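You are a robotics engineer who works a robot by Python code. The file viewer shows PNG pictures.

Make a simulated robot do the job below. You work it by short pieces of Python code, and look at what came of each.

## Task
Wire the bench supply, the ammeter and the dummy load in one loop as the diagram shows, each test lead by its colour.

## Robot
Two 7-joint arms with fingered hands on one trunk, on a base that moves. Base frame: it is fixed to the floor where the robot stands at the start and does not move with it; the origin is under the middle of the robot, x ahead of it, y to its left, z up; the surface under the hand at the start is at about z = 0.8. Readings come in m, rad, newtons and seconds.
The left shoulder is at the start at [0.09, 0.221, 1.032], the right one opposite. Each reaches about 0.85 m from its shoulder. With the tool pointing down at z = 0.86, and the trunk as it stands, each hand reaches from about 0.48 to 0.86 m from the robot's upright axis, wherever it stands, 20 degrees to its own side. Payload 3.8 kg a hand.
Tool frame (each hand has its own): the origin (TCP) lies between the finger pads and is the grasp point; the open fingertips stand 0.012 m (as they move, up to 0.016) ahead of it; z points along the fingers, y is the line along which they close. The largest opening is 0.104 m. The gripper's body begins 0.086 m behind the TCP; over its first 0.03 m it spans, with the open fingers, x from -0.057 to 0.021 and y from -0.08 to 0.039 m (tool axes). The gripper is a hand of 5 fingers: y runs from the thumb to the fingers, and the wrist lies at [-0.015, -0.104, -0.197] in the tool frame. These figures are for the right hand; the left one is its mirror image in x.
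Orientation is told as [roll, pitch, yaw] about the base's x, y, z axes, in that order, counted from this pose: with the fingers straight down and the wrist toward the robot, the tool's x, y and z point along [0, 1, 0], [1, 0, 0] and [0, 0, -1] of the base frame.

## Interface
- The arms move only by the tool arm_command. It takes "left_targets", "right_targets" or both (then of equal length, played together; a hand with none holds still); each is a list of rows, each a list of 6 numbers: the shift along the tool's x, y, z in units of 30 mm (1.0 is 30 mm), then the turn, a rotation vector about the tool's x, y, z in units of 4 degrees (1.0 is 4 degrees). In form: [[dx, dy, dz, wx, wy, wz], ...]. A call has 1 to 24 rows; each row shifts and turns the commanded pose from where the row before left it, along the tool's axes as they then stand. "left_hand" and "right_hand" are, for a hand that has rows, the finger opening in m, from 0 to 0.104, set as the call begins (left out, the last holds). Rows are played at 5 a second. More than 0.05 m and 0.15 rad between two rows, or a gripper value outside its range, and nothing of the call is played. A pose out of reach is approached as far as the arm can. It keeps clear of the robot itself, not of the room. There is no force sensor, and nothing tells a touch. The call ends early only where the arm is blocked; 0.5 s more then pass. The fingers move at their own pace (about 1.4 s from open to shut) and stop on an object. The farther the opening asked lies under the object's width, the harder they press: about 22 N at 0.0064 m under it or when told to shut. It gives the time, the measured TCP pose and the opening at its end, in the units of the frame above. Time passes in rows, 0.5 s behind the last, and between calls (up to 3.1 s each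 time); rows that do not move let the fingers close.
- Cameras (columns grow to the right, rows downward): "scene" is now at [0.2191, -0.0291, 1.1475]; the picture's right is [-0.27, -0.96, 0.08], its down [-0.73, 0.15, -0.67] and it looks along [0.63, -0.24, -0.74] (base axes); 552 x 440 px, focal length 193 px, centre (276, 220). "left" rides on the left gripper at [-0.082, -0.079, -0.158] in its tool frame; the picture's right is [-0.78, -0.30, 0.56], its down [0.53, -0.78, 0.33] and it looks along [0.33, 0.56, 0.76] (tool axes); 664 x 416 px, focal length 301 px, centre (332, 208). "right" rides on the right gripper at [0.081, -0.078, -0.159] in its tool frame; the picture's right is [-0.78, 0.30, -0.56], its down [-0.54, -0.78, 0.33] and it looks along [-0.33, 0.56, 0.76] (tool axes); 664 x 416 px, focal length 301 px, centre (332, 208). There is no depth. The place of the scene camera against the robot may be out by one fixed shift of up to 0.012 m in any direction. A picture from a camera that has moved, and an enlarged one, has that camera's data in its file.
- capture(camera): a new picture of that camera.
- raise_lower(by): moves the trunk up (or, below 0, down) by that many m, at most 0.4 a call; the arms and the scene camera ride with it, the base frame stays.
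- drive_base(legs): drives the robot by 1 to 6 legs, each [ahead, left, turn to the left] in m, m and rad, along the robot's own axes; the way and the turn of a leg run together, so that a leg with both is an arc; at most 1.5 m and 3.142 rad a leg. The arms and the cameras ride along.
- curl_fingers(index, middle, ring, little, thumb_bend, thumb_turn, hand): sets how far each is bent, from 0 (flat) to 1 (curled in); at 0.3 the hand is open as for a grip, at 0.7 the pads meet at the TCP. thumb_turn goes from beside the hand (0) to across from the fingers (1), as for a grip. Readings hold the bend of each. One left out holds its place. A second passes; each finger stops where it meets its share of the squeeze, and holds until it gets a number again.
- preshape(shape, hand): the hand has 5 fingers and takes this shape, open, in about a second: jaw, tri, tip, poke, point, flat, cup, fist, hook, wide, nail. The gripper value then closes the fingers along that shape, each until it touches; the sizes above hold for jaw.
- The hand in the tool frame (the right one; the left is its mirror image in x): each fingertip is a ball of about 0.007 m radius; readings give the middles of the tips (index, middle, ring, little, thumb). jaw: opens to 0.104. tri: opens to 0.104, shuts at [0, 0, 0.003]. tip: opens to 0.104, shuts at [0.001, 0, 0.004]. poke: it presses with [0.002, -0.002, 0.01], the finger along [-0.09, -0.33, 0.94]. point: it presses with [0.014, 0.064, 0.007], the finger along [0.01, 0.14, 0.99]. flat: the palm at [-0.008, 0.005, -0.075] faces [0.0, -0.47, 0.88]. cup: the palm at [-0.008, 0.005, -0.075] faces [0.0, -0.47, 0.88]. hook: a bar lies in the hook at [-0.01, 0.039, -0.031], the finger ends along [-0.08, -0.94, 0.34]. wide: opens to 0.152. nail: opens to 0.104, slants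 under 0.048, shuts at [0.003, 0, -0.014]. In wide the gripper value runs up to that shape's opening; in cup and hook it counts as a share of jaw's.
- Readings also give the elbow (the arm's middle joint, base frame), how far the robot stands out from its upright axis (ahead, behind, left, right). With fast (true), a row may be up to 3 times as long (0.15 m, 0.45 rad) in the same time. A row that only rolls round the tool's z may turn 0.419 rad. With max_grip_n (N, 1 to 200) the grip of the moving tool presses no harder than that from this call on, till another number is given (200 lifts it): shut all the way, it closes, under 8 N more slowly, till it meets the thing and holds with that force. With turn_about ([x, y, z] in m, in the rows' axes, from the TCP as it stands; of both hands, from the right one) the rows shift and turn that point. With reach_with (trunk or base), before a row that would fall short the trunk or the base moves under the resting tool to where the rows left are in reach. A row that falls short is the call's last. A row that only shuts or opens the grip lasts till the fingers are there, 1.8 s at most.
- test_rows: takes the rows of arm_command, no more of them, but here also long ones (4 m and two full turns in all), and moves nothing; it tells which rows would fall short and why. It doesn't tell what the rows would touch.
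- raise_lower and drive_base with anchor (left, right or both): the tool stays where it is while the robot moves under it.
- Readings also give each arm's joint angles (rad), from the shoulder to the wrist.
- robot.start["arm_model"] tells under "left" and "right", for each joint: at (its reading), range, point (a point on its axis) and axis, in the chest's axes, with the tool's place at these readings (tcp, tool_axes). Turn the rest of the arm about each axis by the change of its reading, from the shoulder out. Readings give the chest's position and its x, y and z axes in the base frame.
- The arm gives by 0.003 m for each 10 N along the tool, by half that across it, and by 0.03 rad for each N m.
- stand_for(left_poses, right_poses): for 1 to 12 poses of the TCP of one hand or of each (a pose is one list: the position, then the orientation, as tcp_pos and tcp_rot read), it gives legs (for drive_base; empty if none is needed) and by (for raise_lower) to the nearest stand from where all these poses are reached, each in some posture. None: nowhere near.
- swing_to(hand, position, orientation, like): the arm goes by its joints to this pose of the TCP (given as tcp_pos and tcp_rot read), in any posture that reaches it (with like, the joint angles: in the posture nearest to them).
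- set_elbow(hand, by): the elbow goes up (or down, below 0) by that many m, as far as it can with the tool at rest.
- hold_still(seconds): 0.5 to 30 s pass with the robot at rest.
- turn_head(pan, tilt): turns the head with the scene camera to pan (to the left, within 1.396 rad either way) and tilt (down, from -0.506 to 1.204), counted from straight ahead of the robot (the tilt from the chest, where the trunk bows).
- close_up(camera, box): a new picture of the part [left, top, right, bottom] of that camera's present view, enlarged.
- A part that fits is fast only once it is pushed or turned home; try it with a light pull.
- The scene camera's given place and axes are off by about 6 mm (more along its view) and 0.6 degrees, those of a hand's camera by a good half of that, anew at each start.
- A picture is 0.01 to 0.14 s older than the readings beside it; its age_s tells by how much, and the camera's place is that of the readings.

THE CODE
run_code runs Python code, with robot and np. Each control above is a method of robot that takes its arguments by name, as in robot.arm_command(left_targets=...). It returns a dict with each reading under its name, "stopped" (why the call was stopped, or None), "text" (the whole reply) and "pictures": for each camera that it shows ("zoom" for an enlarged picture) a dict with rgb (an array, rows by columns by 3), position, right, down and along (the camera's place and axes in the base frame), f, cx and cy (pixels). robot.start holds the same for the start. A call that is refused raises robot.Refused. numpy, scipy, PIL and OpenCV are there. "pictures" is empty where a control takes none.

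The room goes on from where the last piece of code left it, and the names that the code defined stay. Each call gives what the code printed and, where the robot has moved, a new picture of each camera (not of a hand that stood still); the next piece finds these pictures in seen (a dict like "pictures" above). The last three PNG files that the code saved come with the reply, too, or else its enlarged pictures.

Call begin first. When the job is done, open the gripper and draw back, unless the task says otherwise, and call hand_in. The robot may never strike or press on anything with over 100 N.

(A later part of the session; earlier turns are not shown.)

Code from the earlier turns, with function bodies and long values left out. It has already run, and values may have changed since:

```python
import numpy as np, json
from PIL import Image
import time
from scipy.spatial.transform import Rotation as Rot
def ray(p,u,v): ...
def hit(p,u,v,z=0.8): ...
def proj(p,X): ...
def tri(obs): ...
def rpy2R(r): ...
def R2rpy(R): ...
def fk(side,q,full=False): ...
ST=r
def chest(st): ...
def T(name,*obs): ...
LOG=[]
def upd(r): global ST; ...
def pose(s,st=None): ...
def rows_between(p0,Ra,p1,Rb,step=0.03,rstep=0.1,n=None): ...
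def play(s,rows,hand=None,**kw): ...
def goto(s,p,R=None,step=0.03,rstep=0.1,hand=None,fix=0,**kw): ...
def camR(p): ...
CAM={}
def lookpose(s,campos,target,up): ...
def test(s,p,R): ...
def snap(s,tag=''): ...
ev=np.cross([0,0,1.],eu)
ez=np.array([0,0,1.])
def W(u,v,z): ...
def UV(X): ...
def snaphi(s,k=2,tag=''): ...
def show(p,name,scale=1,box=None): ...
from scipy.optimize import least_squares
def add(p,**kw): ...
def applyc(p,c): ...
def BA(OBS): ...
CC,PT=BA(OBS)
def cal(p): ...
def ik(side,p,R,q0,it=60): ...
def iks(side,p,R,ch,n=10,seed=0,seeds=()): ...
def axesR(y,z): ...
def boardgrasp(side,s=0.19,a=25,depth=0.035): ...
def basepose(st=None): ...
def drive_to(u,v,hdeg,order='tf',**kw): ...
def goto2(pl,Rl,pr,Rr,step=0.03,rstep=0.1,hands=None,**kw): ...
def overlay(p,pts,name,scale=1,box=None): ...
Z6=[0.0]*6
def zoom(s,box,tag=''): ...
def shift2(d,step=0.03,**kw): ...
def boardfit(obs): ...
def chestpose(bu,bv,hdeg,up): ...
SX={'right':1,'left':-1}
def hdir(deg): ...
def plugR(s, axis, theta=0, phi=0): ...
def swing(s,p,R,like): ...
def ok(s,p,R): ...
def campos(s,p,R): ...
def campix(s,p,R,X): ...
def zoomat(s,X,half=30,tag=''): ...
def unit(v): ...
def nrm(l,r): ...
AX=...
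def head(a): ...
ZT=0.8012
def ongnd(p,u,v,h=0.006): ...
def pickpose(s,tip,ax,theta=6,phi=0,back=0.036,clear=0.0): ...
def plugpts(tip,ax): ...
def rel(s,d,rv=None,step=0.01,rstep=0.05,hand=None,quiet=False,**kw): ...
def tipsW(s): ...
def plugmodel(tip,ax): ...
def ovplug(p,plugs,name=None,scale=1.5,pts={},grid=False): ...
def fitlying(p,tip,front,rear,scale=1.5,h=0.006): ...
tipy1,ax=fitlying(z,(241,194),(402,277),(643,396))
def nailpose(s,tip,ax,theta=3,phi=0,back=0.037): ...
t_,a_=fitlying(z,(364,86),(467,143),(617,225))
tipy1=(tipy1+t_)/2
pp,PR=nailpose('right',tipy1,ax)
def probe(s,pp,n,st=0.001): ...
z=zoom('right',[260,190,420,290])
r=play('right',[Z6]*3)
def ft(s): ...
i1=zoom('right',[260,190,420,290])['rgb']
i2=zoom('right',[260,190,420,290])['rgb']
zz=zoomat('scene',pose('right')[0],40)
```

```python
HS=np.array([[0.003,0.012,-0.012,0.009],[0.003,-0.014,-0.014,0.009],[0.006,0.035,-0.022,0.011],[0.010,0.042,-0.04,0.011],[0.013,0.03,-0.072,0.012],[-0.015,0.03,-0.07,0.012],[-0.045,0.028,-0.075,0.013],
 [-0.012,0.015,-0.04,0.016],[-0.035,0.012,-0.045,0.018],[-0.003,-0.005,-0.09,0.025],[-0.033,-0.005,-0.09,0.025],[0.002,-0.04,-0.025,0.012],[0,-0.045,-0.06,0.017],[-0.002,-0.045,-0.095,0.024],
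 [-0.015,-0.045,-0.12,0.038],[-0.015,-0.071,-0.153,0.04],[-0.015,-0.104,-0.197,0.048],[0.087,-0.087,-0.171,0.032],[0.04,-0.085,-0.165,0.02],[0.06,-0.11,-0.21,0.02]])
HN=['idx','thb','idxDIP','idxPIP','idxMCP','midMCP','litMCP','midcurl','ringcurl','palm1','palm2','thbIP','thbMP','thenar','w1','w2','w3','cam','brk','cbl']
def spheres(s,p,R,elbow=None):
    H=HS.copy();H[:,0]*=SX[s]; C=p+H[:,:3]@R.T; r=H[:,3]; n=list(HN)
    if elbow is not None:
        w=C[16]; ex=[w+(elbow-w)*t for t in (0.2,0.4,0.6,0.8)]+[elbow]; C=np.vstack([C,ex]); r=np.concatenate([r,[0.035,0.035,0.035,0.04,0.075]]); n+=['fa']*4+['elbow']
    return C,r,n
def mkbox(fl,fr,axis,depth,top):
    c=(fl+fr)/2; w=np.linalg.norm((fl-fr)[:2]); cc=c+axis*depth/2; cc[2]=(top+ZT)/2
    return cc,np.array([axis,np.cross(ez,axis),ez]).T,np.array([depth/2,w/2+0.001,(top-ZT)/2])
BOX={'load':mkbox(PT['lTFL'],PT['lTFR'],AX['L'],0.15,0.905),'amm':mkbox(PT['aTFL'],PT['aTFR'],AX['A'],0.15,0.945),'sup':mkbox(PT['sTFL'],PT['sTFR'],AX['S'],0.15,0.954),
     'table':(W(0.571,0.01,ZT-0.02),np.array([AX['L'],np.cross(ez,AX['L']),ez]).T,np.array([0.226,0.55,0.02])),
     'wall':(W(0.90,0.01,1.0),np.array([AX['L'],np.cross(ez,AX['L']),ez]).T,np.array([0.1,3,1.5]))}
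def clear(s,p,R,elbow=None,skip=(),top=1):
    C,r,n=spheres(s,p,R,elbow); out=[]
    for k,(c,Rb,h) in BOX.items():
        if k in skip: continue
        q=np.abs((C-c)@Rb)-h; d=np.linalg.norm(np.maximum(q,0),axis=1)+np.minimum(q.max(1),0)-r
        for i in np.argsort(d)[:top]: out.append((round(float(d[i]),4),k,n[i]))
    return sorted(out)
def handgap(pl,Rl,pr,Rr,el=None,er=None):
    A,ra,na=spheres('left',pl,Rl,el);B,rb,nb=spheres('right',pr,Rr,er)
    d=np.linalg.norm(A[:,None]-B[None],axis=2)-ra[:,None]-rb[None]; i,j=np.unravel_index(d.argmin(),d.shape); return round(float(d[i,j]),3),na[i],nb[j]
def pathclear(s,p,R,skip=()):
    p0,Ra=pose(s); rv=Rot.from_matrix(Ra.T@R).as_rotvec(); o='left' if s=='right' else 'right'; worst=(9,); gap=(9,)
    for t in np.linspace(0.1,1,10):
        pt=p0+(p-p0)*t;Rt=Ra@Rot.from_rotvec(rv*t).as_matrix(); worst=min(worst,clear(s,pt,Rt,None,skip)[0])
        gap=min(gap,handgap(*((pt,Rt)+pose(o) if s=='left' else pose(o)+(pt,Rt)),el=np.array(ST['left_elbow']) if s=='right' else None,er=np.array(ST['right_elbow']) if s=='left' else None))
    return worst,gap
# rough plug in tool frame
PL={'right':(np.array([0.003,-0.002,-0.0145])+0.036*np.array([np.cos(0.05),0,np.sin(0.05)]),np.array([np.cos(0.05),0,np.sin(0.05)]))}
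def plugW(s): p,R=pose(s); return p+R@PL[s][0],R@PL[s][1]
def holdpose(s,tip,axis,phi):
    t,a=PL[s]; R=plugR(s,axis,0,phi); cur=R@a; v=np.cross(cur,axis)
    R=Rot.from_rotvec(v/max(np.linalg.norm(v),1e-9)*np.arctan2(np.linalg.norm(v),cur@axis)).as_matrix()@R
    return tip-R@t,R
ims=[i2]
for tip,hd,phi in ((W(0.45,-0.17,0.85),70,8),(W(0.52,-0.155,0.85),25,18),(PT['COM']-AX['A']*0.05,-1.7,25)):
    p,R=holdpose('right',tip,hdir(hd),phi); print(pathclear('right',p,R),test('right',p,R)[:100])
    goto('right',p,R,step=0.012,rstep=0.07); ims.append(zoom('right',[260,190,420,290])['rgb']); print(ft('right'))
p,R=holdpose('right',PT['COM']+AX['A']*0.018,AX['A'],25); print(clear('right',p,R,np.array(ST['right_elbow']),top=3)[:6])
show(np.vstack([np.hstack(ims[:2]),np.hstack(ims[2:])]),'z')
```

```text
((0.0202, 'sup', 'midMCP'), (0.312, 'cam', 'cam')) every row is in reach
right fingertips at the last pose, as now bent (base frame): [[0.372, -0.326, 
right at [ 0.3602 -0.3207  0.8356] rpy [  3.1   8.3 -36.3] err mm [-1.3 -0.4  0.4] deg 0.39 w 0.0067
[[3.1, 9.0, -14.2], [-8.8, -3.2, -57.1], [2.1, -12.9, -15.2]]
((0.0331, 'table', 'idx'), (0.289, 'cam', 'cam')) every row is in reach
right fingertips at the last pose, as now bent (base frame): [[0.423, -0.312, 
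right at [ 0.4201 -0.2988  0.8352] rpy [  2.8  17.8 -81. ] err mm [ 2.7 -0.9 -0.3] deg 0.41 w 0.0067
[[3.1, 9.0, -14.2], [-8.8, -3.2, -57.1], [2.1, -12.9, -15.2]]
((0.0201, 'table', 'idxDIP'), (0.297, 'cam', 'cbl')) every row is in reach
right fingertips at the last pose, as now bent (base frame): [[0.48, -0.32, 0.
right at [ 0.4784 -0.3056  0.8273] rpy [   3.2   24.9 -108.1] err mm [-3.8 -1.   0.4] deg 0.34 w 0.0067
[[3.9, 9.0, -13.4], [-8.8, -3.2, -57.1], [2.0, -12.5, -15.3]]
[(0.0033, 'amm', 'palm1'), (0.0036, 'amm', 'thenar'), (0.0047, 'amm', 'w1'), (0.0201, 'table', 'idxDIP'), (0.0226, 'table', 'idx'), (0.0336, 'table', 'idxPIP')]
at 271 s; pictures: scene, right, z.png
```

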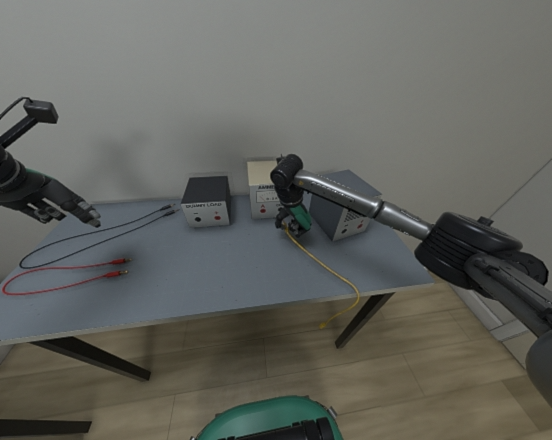

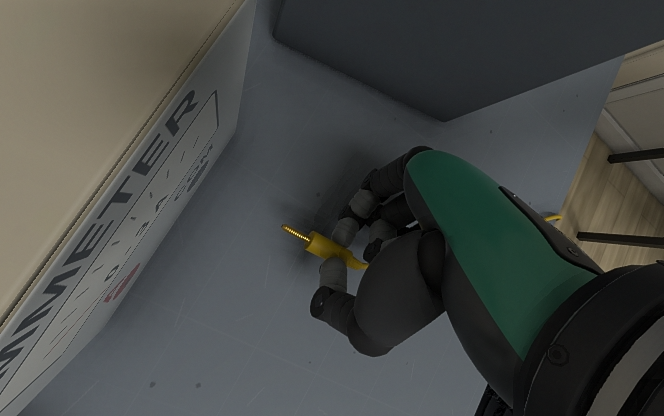

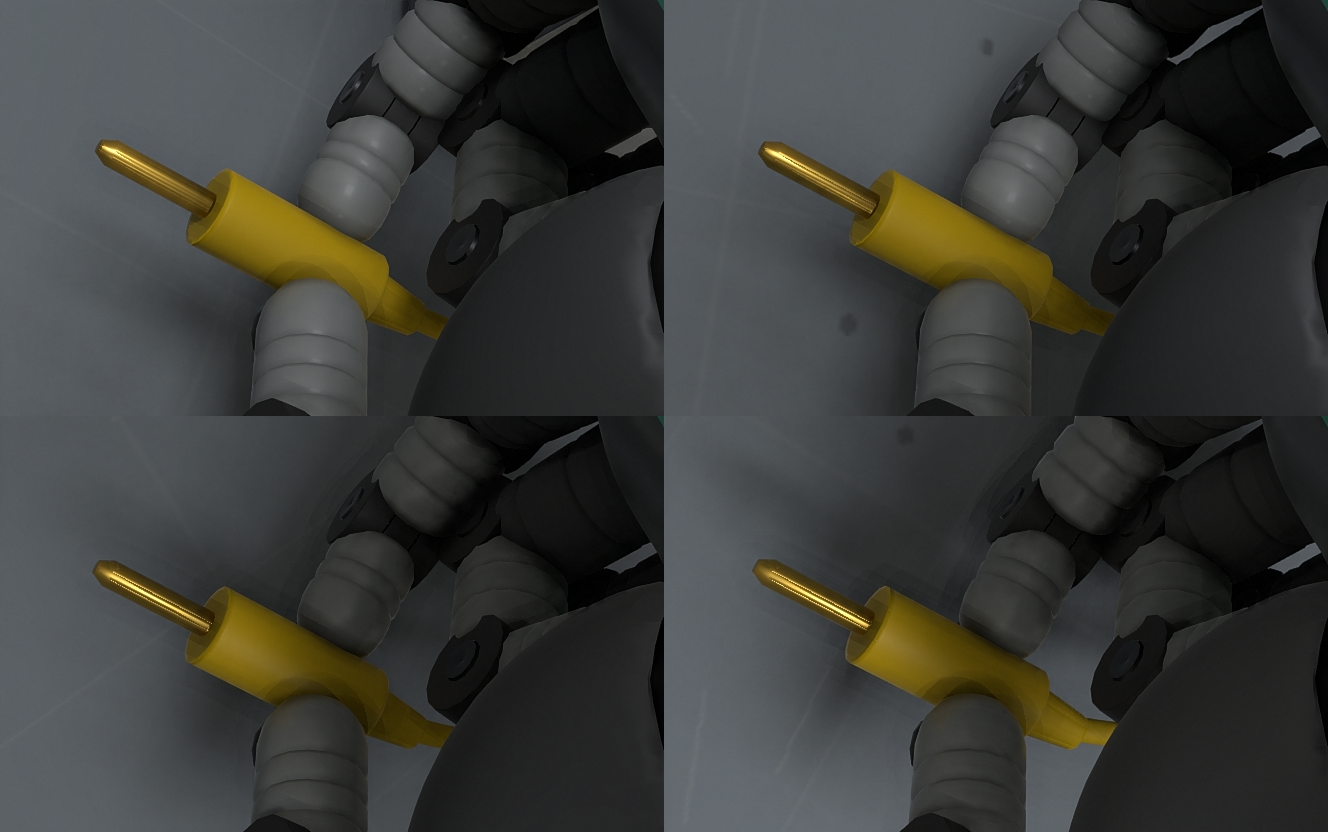

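```python
def observer(s,target,dirw,dist=(0.2,0.3),N=1500,seed=1,other=None,spread=0.15,mincl=0.025,nshow=4):
    rs=np.random.RandomState(seed); o='left' if s=='right' else 'right'; ch=chest(ST); c,C=ch; q0=np.array(ST[s+'_joint angles']); out=[]
    others=other or [pose(o)]; oe=np.array(ST[o+'_elbow'])
    for k in range(N):
        dv=unit(unit(dirw)+rs.randn(3)*spread); d=rs.uniform(*dist); cp=target+dv*d
        aim=target+rs.randn(3)*d*0.45; p,R=lookpose(s,cp,aim,rs.randn(3))
        Xc=(R@CAM[s][1]).T@(target-cp)
        if Xc[2]<0.05: continue
        u,v=campix(s,p,R,target); um=u if s=='right' else 664-u
        if not(50<v<366 and 50<um<614 and (um<240 or v<110)): continue
        if clear(s,p,R)[0][0]<mincl: continue
        q,err,mg,P=ik(s,C.T@(p-c),C.T@R,q0,30)
        if err>0.002 or mg<0.2: continue
        el=c+C@P[3]
        if clear(s,p,R,el)[0][0]<mincl: continue
        g=min(handgap(*((p,R)+x if s=='left' else x+(p,R)),el=el if s=='left' else oe,er=el if s=='right' else oe)[0] for x in others)
        if g<0.04: continue
        cost=np.linalg.norm(q-q0)*0.15+np.arccos(dv@unit(dirw))*2+d*2
        out.append((cost,p,R,q,UV(cp),(u,v),g))
    out.sort(key=lambda x:x[0])
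    for x in out[:nshow]: print(round(x[0],2),UV(x[1]),np.round(x[3],1),'cam',x[4],x[5],x[6])
    return out
t0=time.time()
print(ST['left_joint angles'])
ob=observer('left',PT['COM']-AX['A']*0.02,W(-0.35,0.85,0.4),N=4000,other=[pose('right'),holdpose('right',PT['COM']+AX['A']*0.018,AX['A'],25)]);print(time.time()-t0)
for x in ob[:4]: print(pathclear('left',x[1],x[2]),test('left',x[1],x[2])[:120])
```

```text
[1.403, 1.321, -1.065, 1.981, -1.908, 1.48, -1.677]
0.94 [ 0.4702 -0.0955  0.9196] [ 0.9  0.8 -1.1  1.8 -1.3  0.6 -1.1] cam [0.531  0.0832 0.9705] (np.float64(444.0), np.float64(81.0)) 0.059
1.01 [ 0.451  -0.1037  0.9459] [ 1.1  0.7 -1.1  1.9 -1.3  1.  -0.2] cam [0.521 0.076 0.978] (np.float64(603.0), np.float64(158.0)) 0.048
1.04 [ 0.5016 -0.0897  0.8991] [ 1.3  0.6 -1.2  1.6 -1.4  1.1  0.5] cam [0.5235 0.0944 0.9613] (np.float64(474.0), np.float64(323.0)) 0.051
1.06 [ 0.4809 -0.1028  0.9244] [ 1.   0.8 -1.2  1.9 -1.6  0.7  0. ] cam [0.4971 0.0911 0.9436] (np.float64(507.0), np.float64(186.0)) 0.047
4.619967222213745
((0.0531, 'table', 'litMCP'), (0.059, 'idx', 'w1')) every row is in reach
left fingertips at the last pose, as now bent (base frame): [[0.435, -0.235, 0.902], [0.418, -0.23
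((0.0934, 'load', 'cam'), (0.048, 'thbIP', 'w2')) every row is in reach
left fingertips at the last pose, as now bent (base frame): [[0.4, -0.229, 0.924], [0.386, -0.229,
((0.0728, 'table', 'idxDIP'), (0.051, 'thb', 'thbMP')) every row is in reach
left fingertips at the last pose, as now bent (base frame): [[0.445, -0.224, 0.88], [0.436, -0.233
((0.0685, 'table', 'idxPIP'), (0.047, 'thb', 'w1')) every row is in reach
left fingertips at the last pose, as now bent (base frame): [[0.431, -0.24, 0.903], [0.417, -0.243
at 276 s; pictures: scene
```

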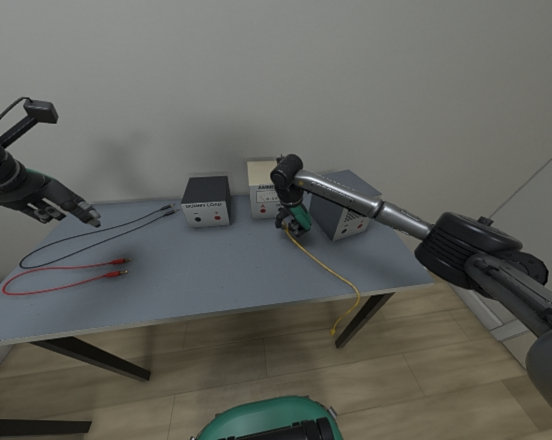

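```python
goto('left',ob[0][1]+ev*0.03,ob[0][2],step=0.02,rstep=0.08)
def three(s,X,hl=36,hs=37,own=None):
    o='left' if s=='right' else 'right'
    a=zoom(s,[260,190,420,290] if s=='right' else [244,190,404,290]); b=zoomat(o,X,hl); c=zoomat('scene',X,hs); return a,b,c
za,zb,zc=three('right',PT['COM']-AX['A']*0.05,hl=55)
pts={k:PT[k] for k in ('COM','A')}
ovplug(za,[plugW('right')],'za');ovplug(zb,[plugW('right')],'zb',pts=pts);ovplug(zc,[plugW('right')],'zc',pts=pts)
```

```text
left at [ 0.434  -0.1939  0.9196] rpy [-146.4   72.9  -69.6] err mm [ 1.1  0.9 -0. ] deg 0.25 w 0.0309
at 281 s; pictures: scene, left, za.png, zb.png, zc.png
```

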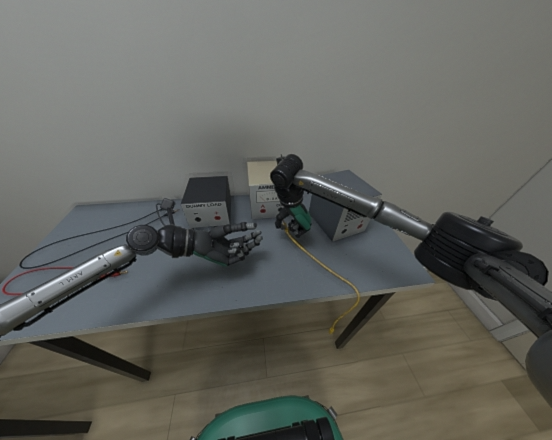

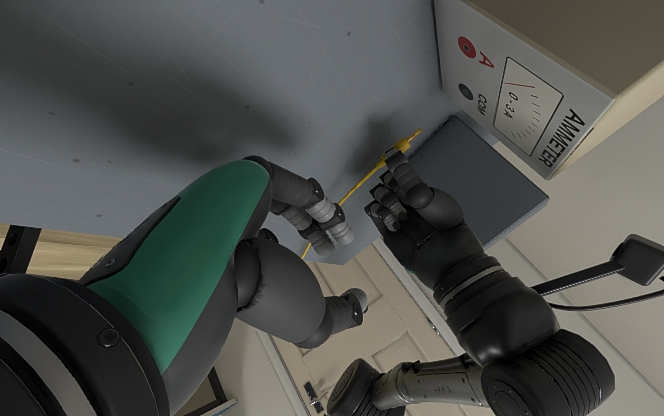

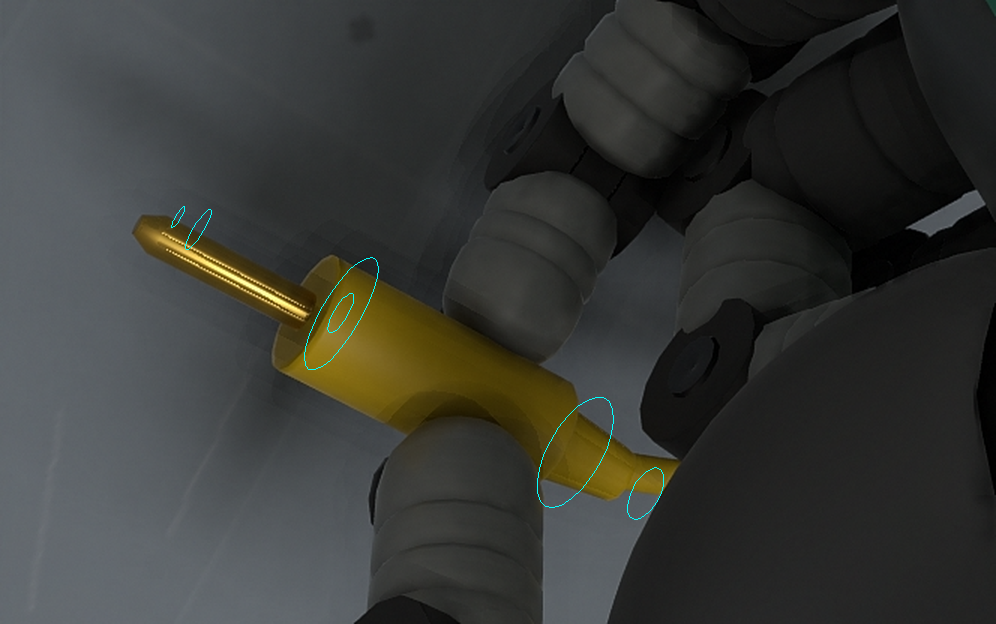

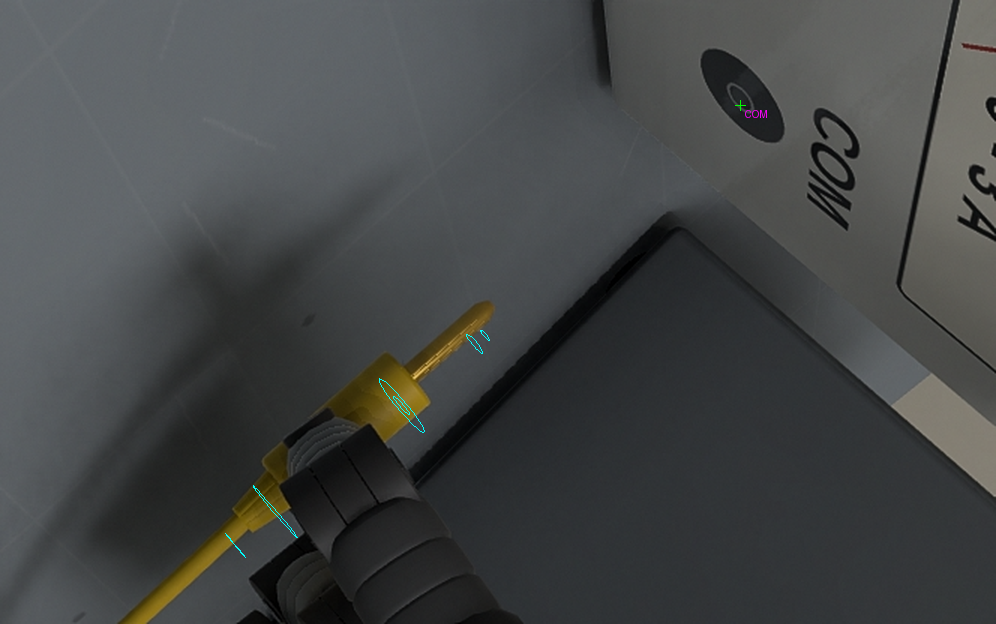

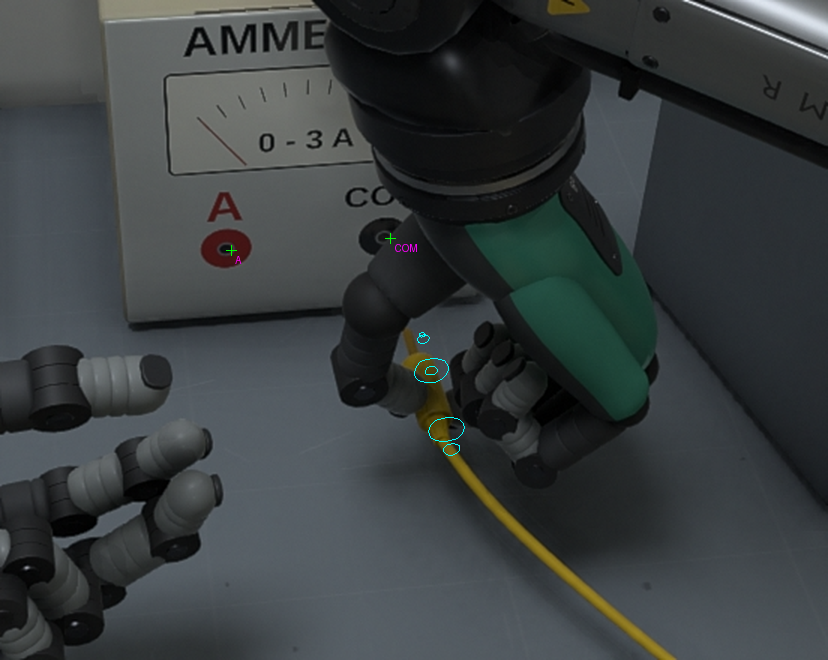

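```python
DD={'t':0,'f':0.018,'r':0.046,'e':0.055}
def anchor(p,X,uv,scale=1.5):
    q=dict(cal(p)); q['cald']=True; o,d=ray(q,uv[0]/scale,uv[1]/scale); v=X-o; sh=v-d*(v@d)
    q['position']=o+sh; print('anchor shift mm',np.round(UV(sh)*1000,1)); return q
def fitplug(s,views,scale=1.5,store=True):
    t0,a0=plugW(s); b=unit(np.cross(a0,ez));c=np.cross(a0,b)
    def mk(x): return t0+x[:3],unit(a0+b*x[3]+c*x[4])
    def res(x):
        t,a=mk(x); r=[]
        for p,d in views:
            q=cal(p)
            for k,uv in d.items():
                X=t-a*DD[k]; r.append((proj(q,X)-np.array(uv)/scale)/q['f']*np.linalg.norm(X-q['position'])*1000)
        return np.concatenate(r)
    sres=least_squares(res,np.zeros(5),x_scale=[1e-3]*3+[0.02]*2); t,a=mk(sres.x); p,R=pose(s)
    print('res mm',np.round(sres.fun,1)); 
    if store: PL[s]=(R.T@(t-p),R.T@a)
    print('tool tip',R.T@(t-p),'axis',R.T@a,'world',UV(t),'head',round(head(a),1),'pitch',round(np.degrees(np.arcsin(a[2])),1)); return t,a
def offs(t,S,axis):
    d=t-S; return np.round(np.array([d@axis,d@np.cross(ez,axis),d[2]])*1000,1)
zb2=anchor(zb,PT['COM'],(741,97))
t,a=fitplug('right',[(za,dict(t=(138,231),f=(305,313),r=(545,430),e=(622,477))),(zb2,dict(t=(491,305),f=(406,379),e=(243,520)))])
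print(offs(t,PT['COM'],AX['A']))
p,R=holdpose('right',PT['COM']-AX['A']*0.027,AX['A'],25)
print(clear('right',p+AX['A']*0.045,R,top=3)[:4])
goto('right',p,R,step=0.006,rstep=0.03)
za,zb,zc=three('right',PT['COM']-AX['A']*0.03,hl=40)
ovplug(za,[plugW('right')],'za');ovplug(zb,[plugW('right')],'zb',pts=pts);ovplug(zc,[plugW('right')],'zc',pts=pts)
```

```text
anchor shift mm [-0.7 -0.6  0.8]
res mm [-0.2 -0.2 -0.1  0.1  0.1  0.5 -0.3 -0.5 -0.1  0.1  0.1 -0.1 -0.3  0.4]
tool tip [ 0.0415 -0.004  -0.0104] axis [ 0.996  -0.0614  0.0643] world [ 0.5854 -0.1619  0.8406] head 1.9 pitch 1.0
[-51.1   0.6  -0.4]
[(0.0048, 'amm', 'thenar'), (0.0066, 'amm', 'w1'), (0.0069, 'amm', 'palm1'), (0.0217, 'table', 'idxDIP')]
right at [ 0.5043 -0.3125  0.8291] rpy [   1.7   25.2 -112.1] err mm [ 2.7 -1.4  0.5] deg 0.37 w 0.0067
at 283 s; pictures: scene, right, za.png, zb.png, zc.png
```

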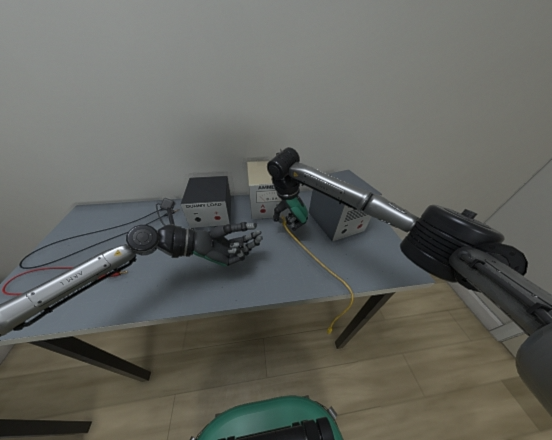

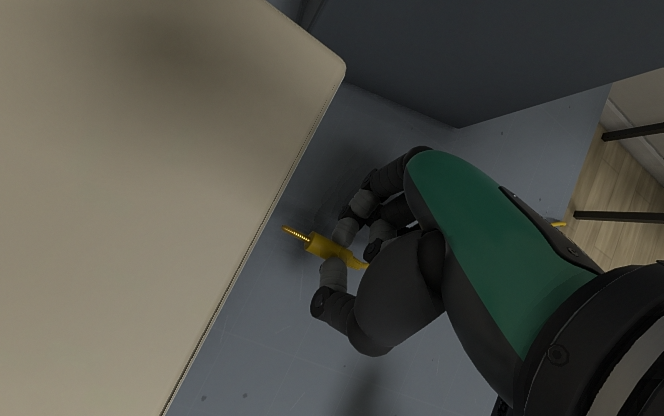

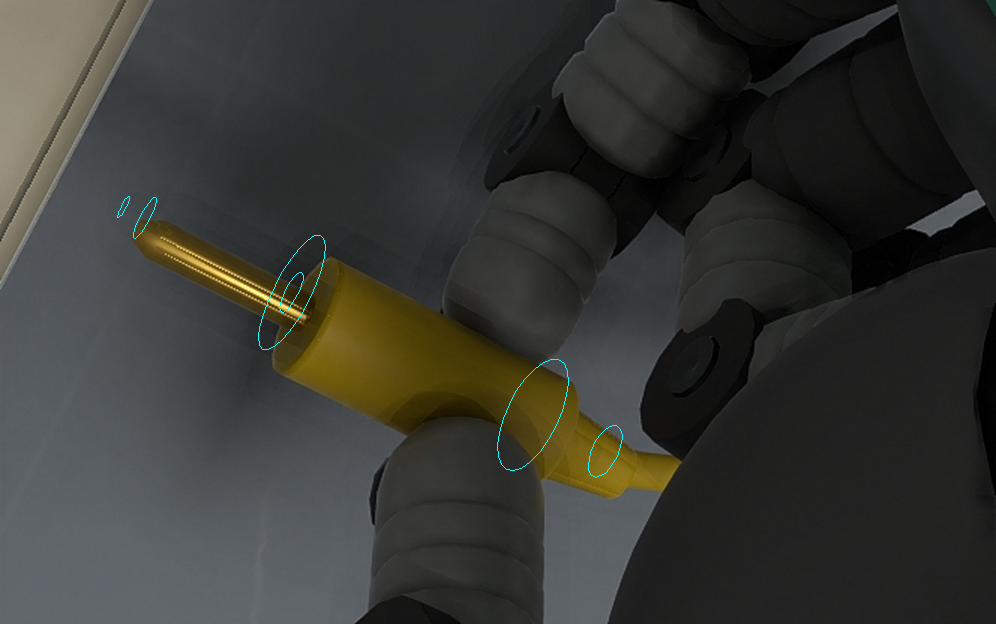

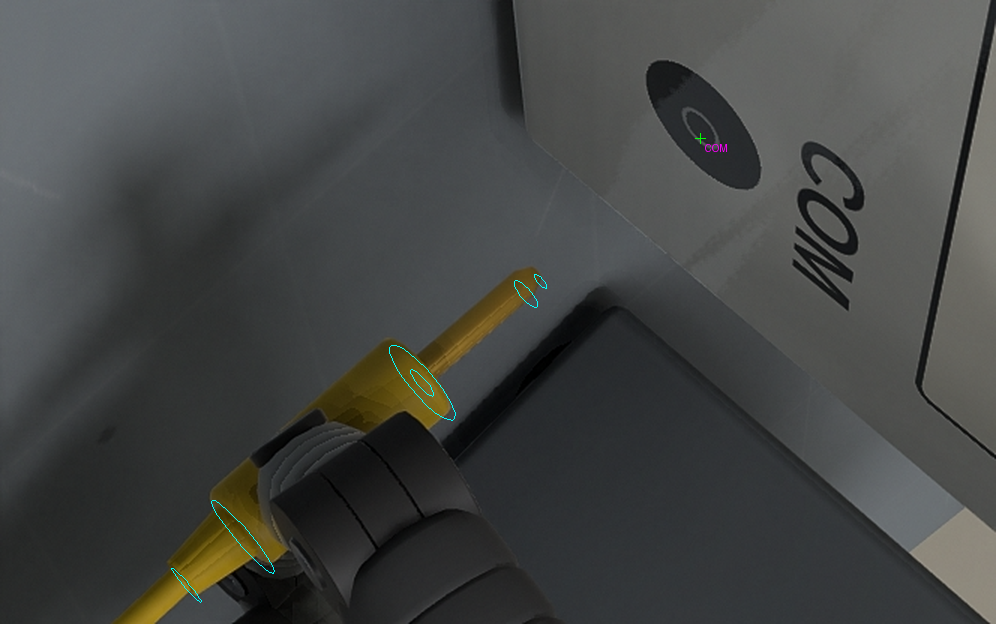

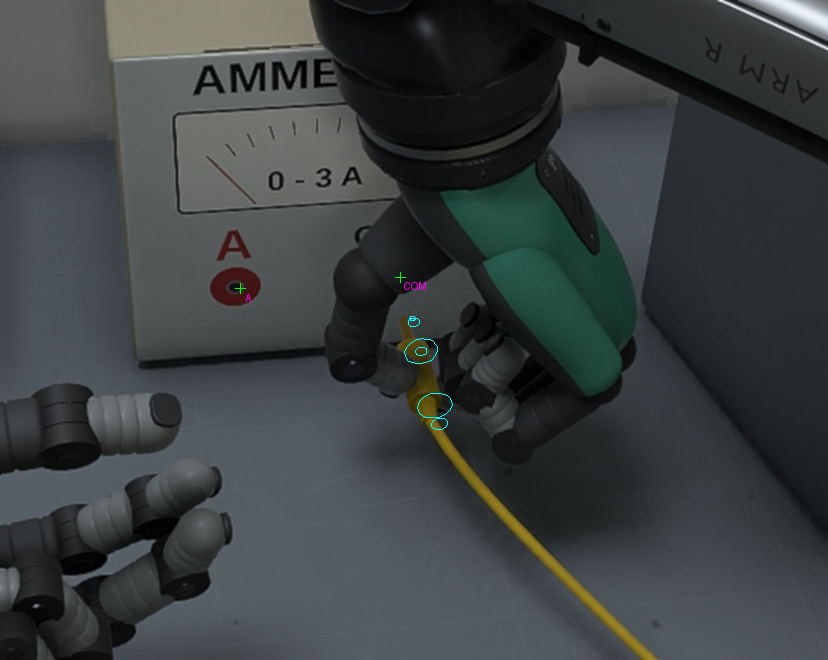

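```python
MT={}
for s in ('left','right'):
    P_=[];R_=[]
    for p in LOG:
        if p['cam']==s:
            t0,Ra=pose(s,p['st']); P_.append(Ra.T@(np.array(p['position'])-t0)); R_.append(Ra.T@camR(p))
    MT[s]=(np.median(P_,0),Rot.from_matrix(R_).mean().as_matrix()); print(s,MT[s][0],np.std(P_,0)*1000,len(P_))
def own(p,s):
    t0,Ra=pose(s); q=dict(p); Rc=Ra@MT[s][1]; q.update(position=t0+Ra@MT[s][0],right=Rc[:,0],down=Rc[:,1],along=Rc[:,2]); return cal(q)
def settle(t=0.5): return upd(robot.hold_still(seconds=t))
def fitplug(s,ownv,views,scale=1.5,store=True):
    t0,a0=plugW(s); b=unit(np.cross(a0,ez));c=np.cross(a0,b)
    def mk(x): return t0+x[:3],unit(a0+b*x[3]+c*x[4])
    V_=([(own(ownv[0],s),ownv[1],1)] if ownv else [])+[(cal(p),d,0) for p,d in views]
    def res(x):
        t,a=mk(x); r=[]
        for q,d,isown in V_:
            for k,uv in d.items():
                X=t-a*DD[k]-(x[5:8] if isown else 0); r.append((proj(q,X)-np.array(uv)/scale)/q['f']*np.linalg.norm(X-q['position'])*1000)
        return np.concatenate(r+[x[5:8]*1000*0.3,x[3:5]*(1 if ownv else 20)])
    sres=least_squares(res,np.zeros(8),x_scale=[1e-3]*3+[0.02]*2+[1e-3]*3); t,a=mk(sres.x); p,R=pose(s)
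    print('res mm',np.round(sres.fun[:-5],1),'tool shift',np.round(UV(sres.x[5:8])*1000,1))
    if store and ownv: PL[s]=(R.T@(t-p-sres.x[5:8]),R.T@a)
    print('tool tip',PL[s][0],'axis',PL[s][1],'world',UV(t),'head',round(head(a),1),'pitch',round(np.degrees(np.arcsin(a[2])),1)); return t,a
t,a=fitplug('right',(za,dict(t=(139,235),f=(306,316),r=(546,431),e=(624,475))),[(anchor(zb,PT['COM'],(699,126)),dict(t=(535,271),f=(418,372),e=(183,578))),(anchor(zc,PT['A'],(235,287)),dict(t=(402,317)))])
print(offs(t,PT['COM'],AX['A']))
def nudge(s,t,a,S,axis,gap,turn=True,**kw):
    # relative move that brings the measured tip t to `gap` before the socket
    p,R=pose(s); rv=np.cross(a,axis) if turn else np.zeros(3); Rm=Rot.from_rotvec(rv).as_matrix()
    d=(S-axis*gap)-(p+Rm@(t-p)); return rel(s,d,rv,step=0.004,rstep=0.02,**kw)
nudge('right',t,a,PT['COM'],AX['A'],0.005);settle()
za,zb,zc=three('right',PT['COM']-AX['A']*0.015,hl=35)
ovplug(zb,[],'zb',pts=pts);ovplug(zc,[],'zc',pts=pts)
```

```text
left [-0.0818 -0.0784 -0.1585] [0.7733 0.8092 0.8893] 17
right [ 0.0817 -0.0784 -0.1594] [0.7061 0.9145 0.7995] 18
anchor shift mm [-0.7 -0.7  1.1]
anchor shift mm [-0.7 -2.  -0.5]
res mm [-0.2 -0.1  0.   0.1  0.3  0.5 -0.2 -0.4  0.2 -0.2 -0.   0.1 -0.1  0.1  0.2  0. ] tool shift [0.3 2.  0.2]
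tool tip [ 0.0405 -0.004  -0.0109] axis [ 0.9948 -0.071   0.0728] world [ 0.6118 -0.162   0.842 ] head -1.1 pitch -0.5
[-24.7   1.2   1. ]
right moved mm (uvz) [18.3  1.3 -0.9] now [ 0.59   -0.1571  0.8282] w 0.0067
at 285 s; pictures: scene, right, zb.png, zc.png
```

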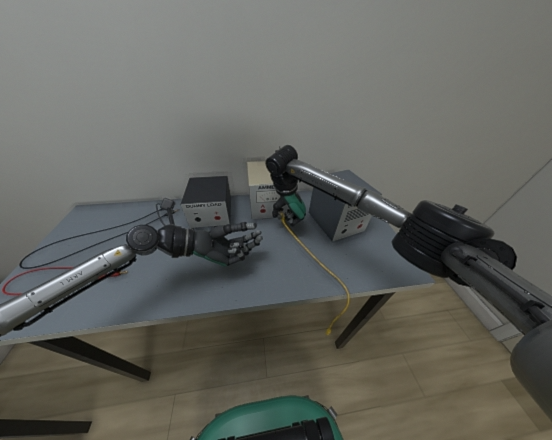

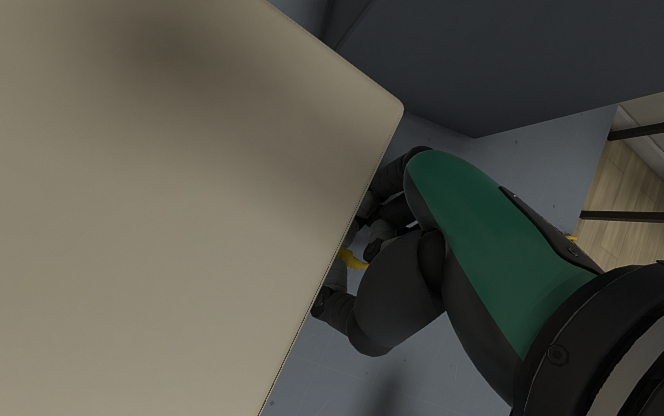

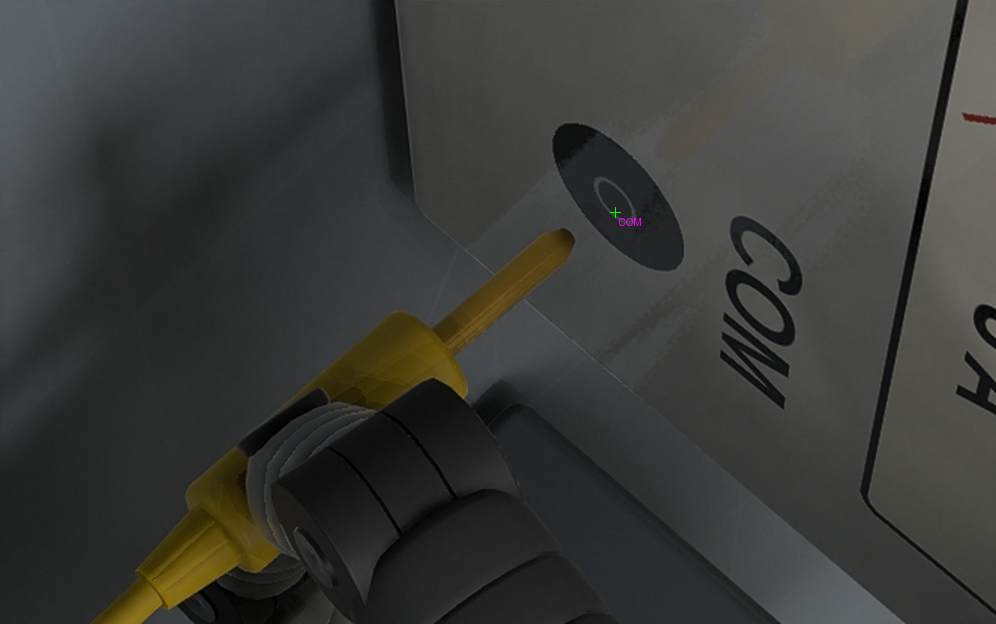

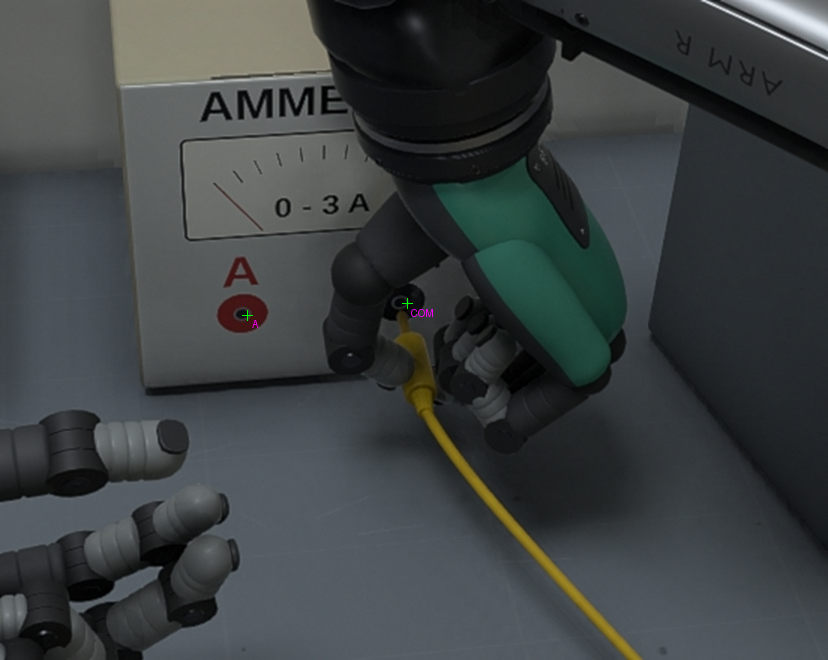

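```python
t,a=fitplug('right',None,[(anchor(zb,PT['COM'],(614,201)),dict(t=(570,234),f=(437,346),e=(150,592))),(anchor(zc,PT['COM'],(401,302)),dict(t=(402.5,313)))])
print(offs(t,PT['COM'],AX['A']))
nudge('right',t,a,PT['COM'],AX['A'],0.001,turn=False);settle()
def sockview(s,S,axis,name='z',hl=35):
    o='left' if s=='right' else 'right'
    b=zoomat(o,S-axis*0.015,hl); c=zoomat('scene',S-axis*0.015,36.67)
    ovplug(b,[],name+'b')
    cc=proj(c,S); box=(int(cc[0])-70,int(cc[1])-45,int(cc[0])+70,int(cc[1])+95)
    c2=dict(c); c2['rgb']=c['rgb'][box[1]:box[3],box[0]:box[2]]; c2['cx']=c['cx']-box[0]; c2['cy']=c['cy']-box[1]
    im=Image.fromarray(c2['rgb']).resize((560,560),Image.LANCZOS); c2['rgb']=np.array(im)
    for k in ('f','cx','cy'): c2[k]=c2[k]*4/1.5
    Image.fromarray(np.clip(255*(c2['rgb']/255.)**0.7,0,255).astype(np.uint8)).save(name+'c.png')
    return b,c2
zb,zc=sockview('right',PT['COM'],AX['A'])
```

```text
anchor shift mm [-0.6 -0.6  0.8]
anchor shift mm [-0.9 -2.3 -0.4]
res mm [-0.  -0.3 -0.8  0.6  0.4 -0.4 -0.1 -0.5] tool shift [0. 0. 0.]
tool tip [ 0.0405 -0.004  -0.0109] axis [ 0.9948 -0.071   0.0728] world [ 0.6312 -0.1634  0.8406] head -1.5 pitch -0.0
[-5.2  0.3 -0.5]
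right moved mm (uvz) [ 5.4 -1.5 -1.4] now [ 0.5955 -0.1587  0.8269] w 0.0067
at 286 s; pictures: scene, right, zb.png, zc.png
```

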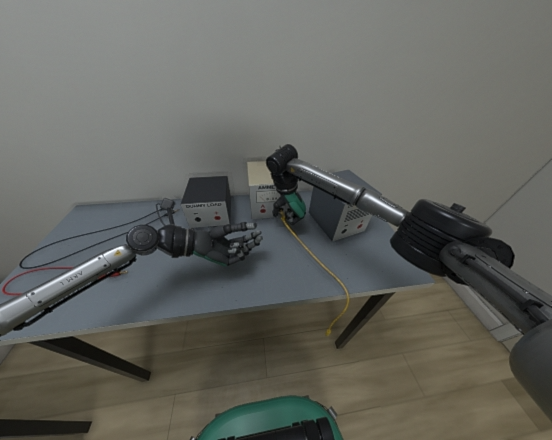

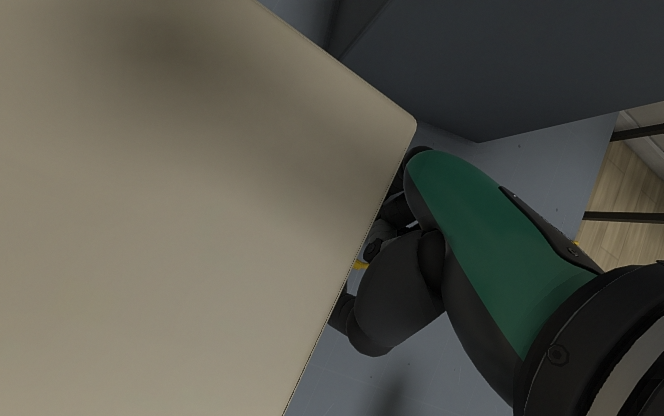

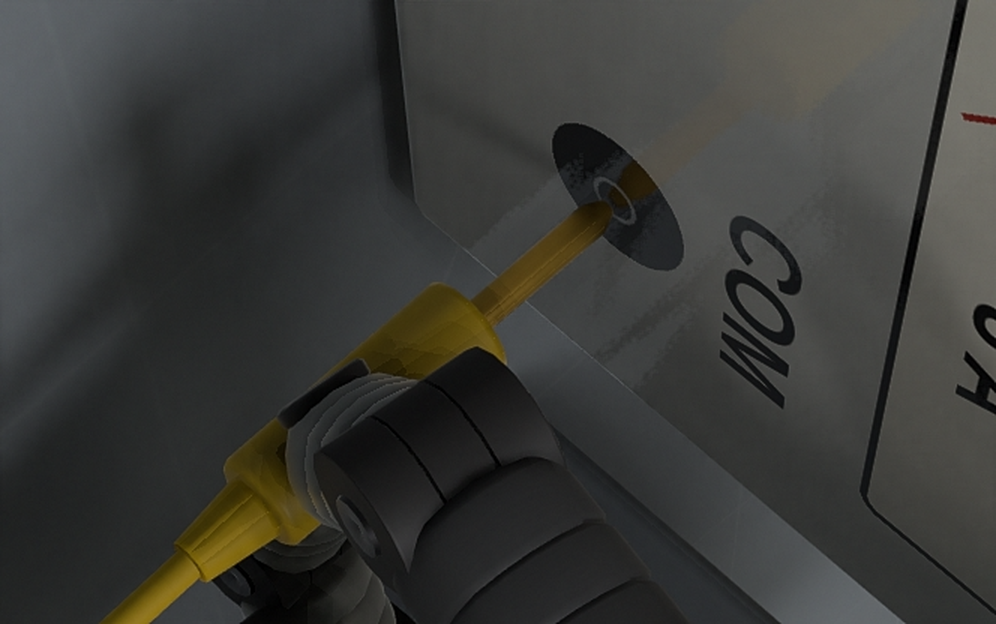

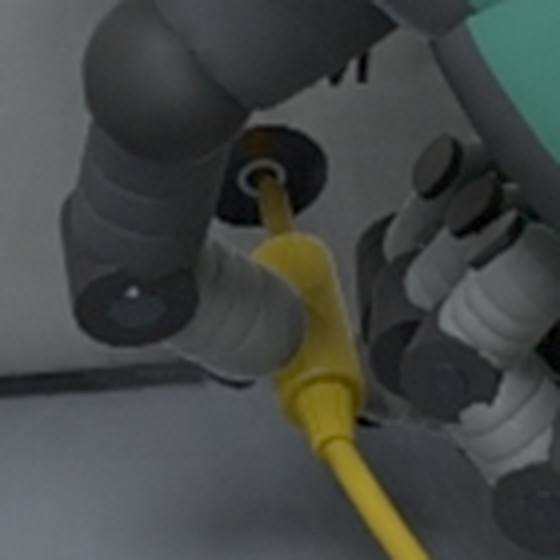

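```python
def bright(a,g=0.7): return np.clip(255*(a/255.)**g,0,255).astype(np.uint8)
o0=zoomat('left',PT['COM']-AX['A']*0.015,35); 
def push(s,S,axis,steps,lat=np.zeros(3),name='z',**kw):
    o='left' if s=='right' else 'right'; ims=[]
    p=dict(robot.capture(camera=o)['pictures'][o]);p['cam']=o; c=proj(cal(p),S-axis*0.018); c=np.clip(c,[57,36],[664-57,416-36]); box=[c[0]-56,c[1]-35.1,c[0]+56,c[1]+35.1]
    for i,st in enumerate(steps):
        rel(s,axis*st+(lat if i==0 else 0),step=0.0015,quiet=True,**kw)
        print(i,'tip by readings',offs(plugW(s)[0],S,axis),ST[s+'_width'],ft(s)[::2])
        ims.append(bright(zoom(o,box)['rgb']))
    if len(ims)%2 and len(ims)>1: ims.append(ims[-1]*0)
    show(np.vstack([np.hstack(ims[i:i+2]) for i in range(0,len(ims),2)]),name)
push('right',PT['COM'],AX['A'],[0.002,0.002,0.002,0.002],lat=ev*0.0003)
```

```text
0 tip by readings [ 0.5 -0.6 -2. ] 0.0067 [[3.9, 9.0, -13.4], [2.0, -12.5, -15.3]]
1 tip by readings [ 3.   0.8 -0.9] 0.0067 [[3.9, 9.0, -13.4], [2.0, -12.5, -15.3]]
2 tip by readings [ 3.3 -0.6 -1.1] 0.0067 [[3.9, 9.0, -13.4], [2.0, -12.5, -15.3]]
3 tip by readings [ 5.5  0.2 -0.4] 0.0067 [[3.9, 9.0, -13.4], [2.0, -12.5, -15.5]]
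at 290 s; pictures: scene, right, z.png
```

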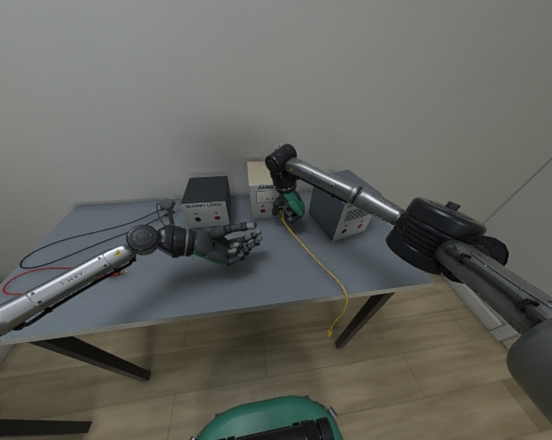

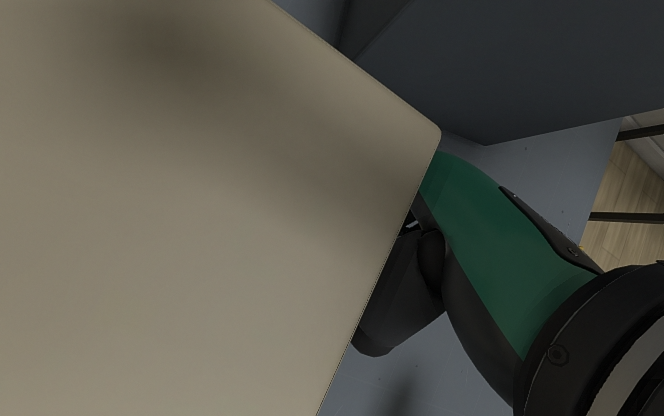

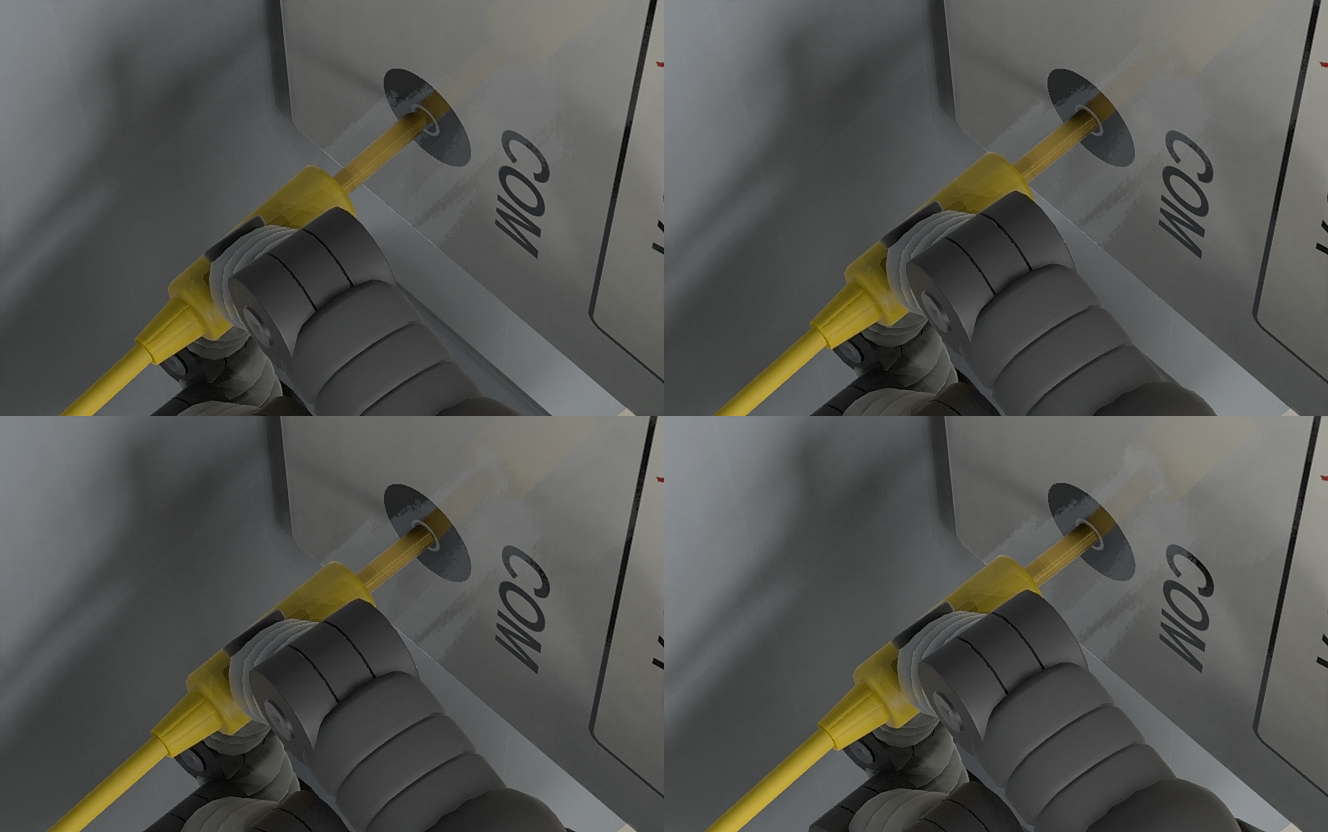

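```python
play('right',[Z6]*3,hand=0.0,max_grip_n=12)
push('right',PT['COM'],AX['A'],[0.0,0.003,0.003,0.003])
```

```text
0 tip by readings [ 5.6 -0.1 -0.4] 0.0058 [[4.5, 9.3, -12.8], [3.2, -11.4, -14.8]]
1 tip by readings [ 7.7 -0.5 -0.6] 0.0057 [[4.5, 9.3, -12.8], [2.1, -11.2, -14.8]]
2 tip by readings [10.2 -0.1  0.1] 0.0057 [[4.5, 9.3, -12.8], [3.9, -11.6, -14.5]]
3 tip by readings [14.3  0.6  0.3] 0.0052 [[4.1, 8.0, -13.2], [3.7, -12.1, -14.5]]
at 294 s; pictures: scene, right, z.png
```

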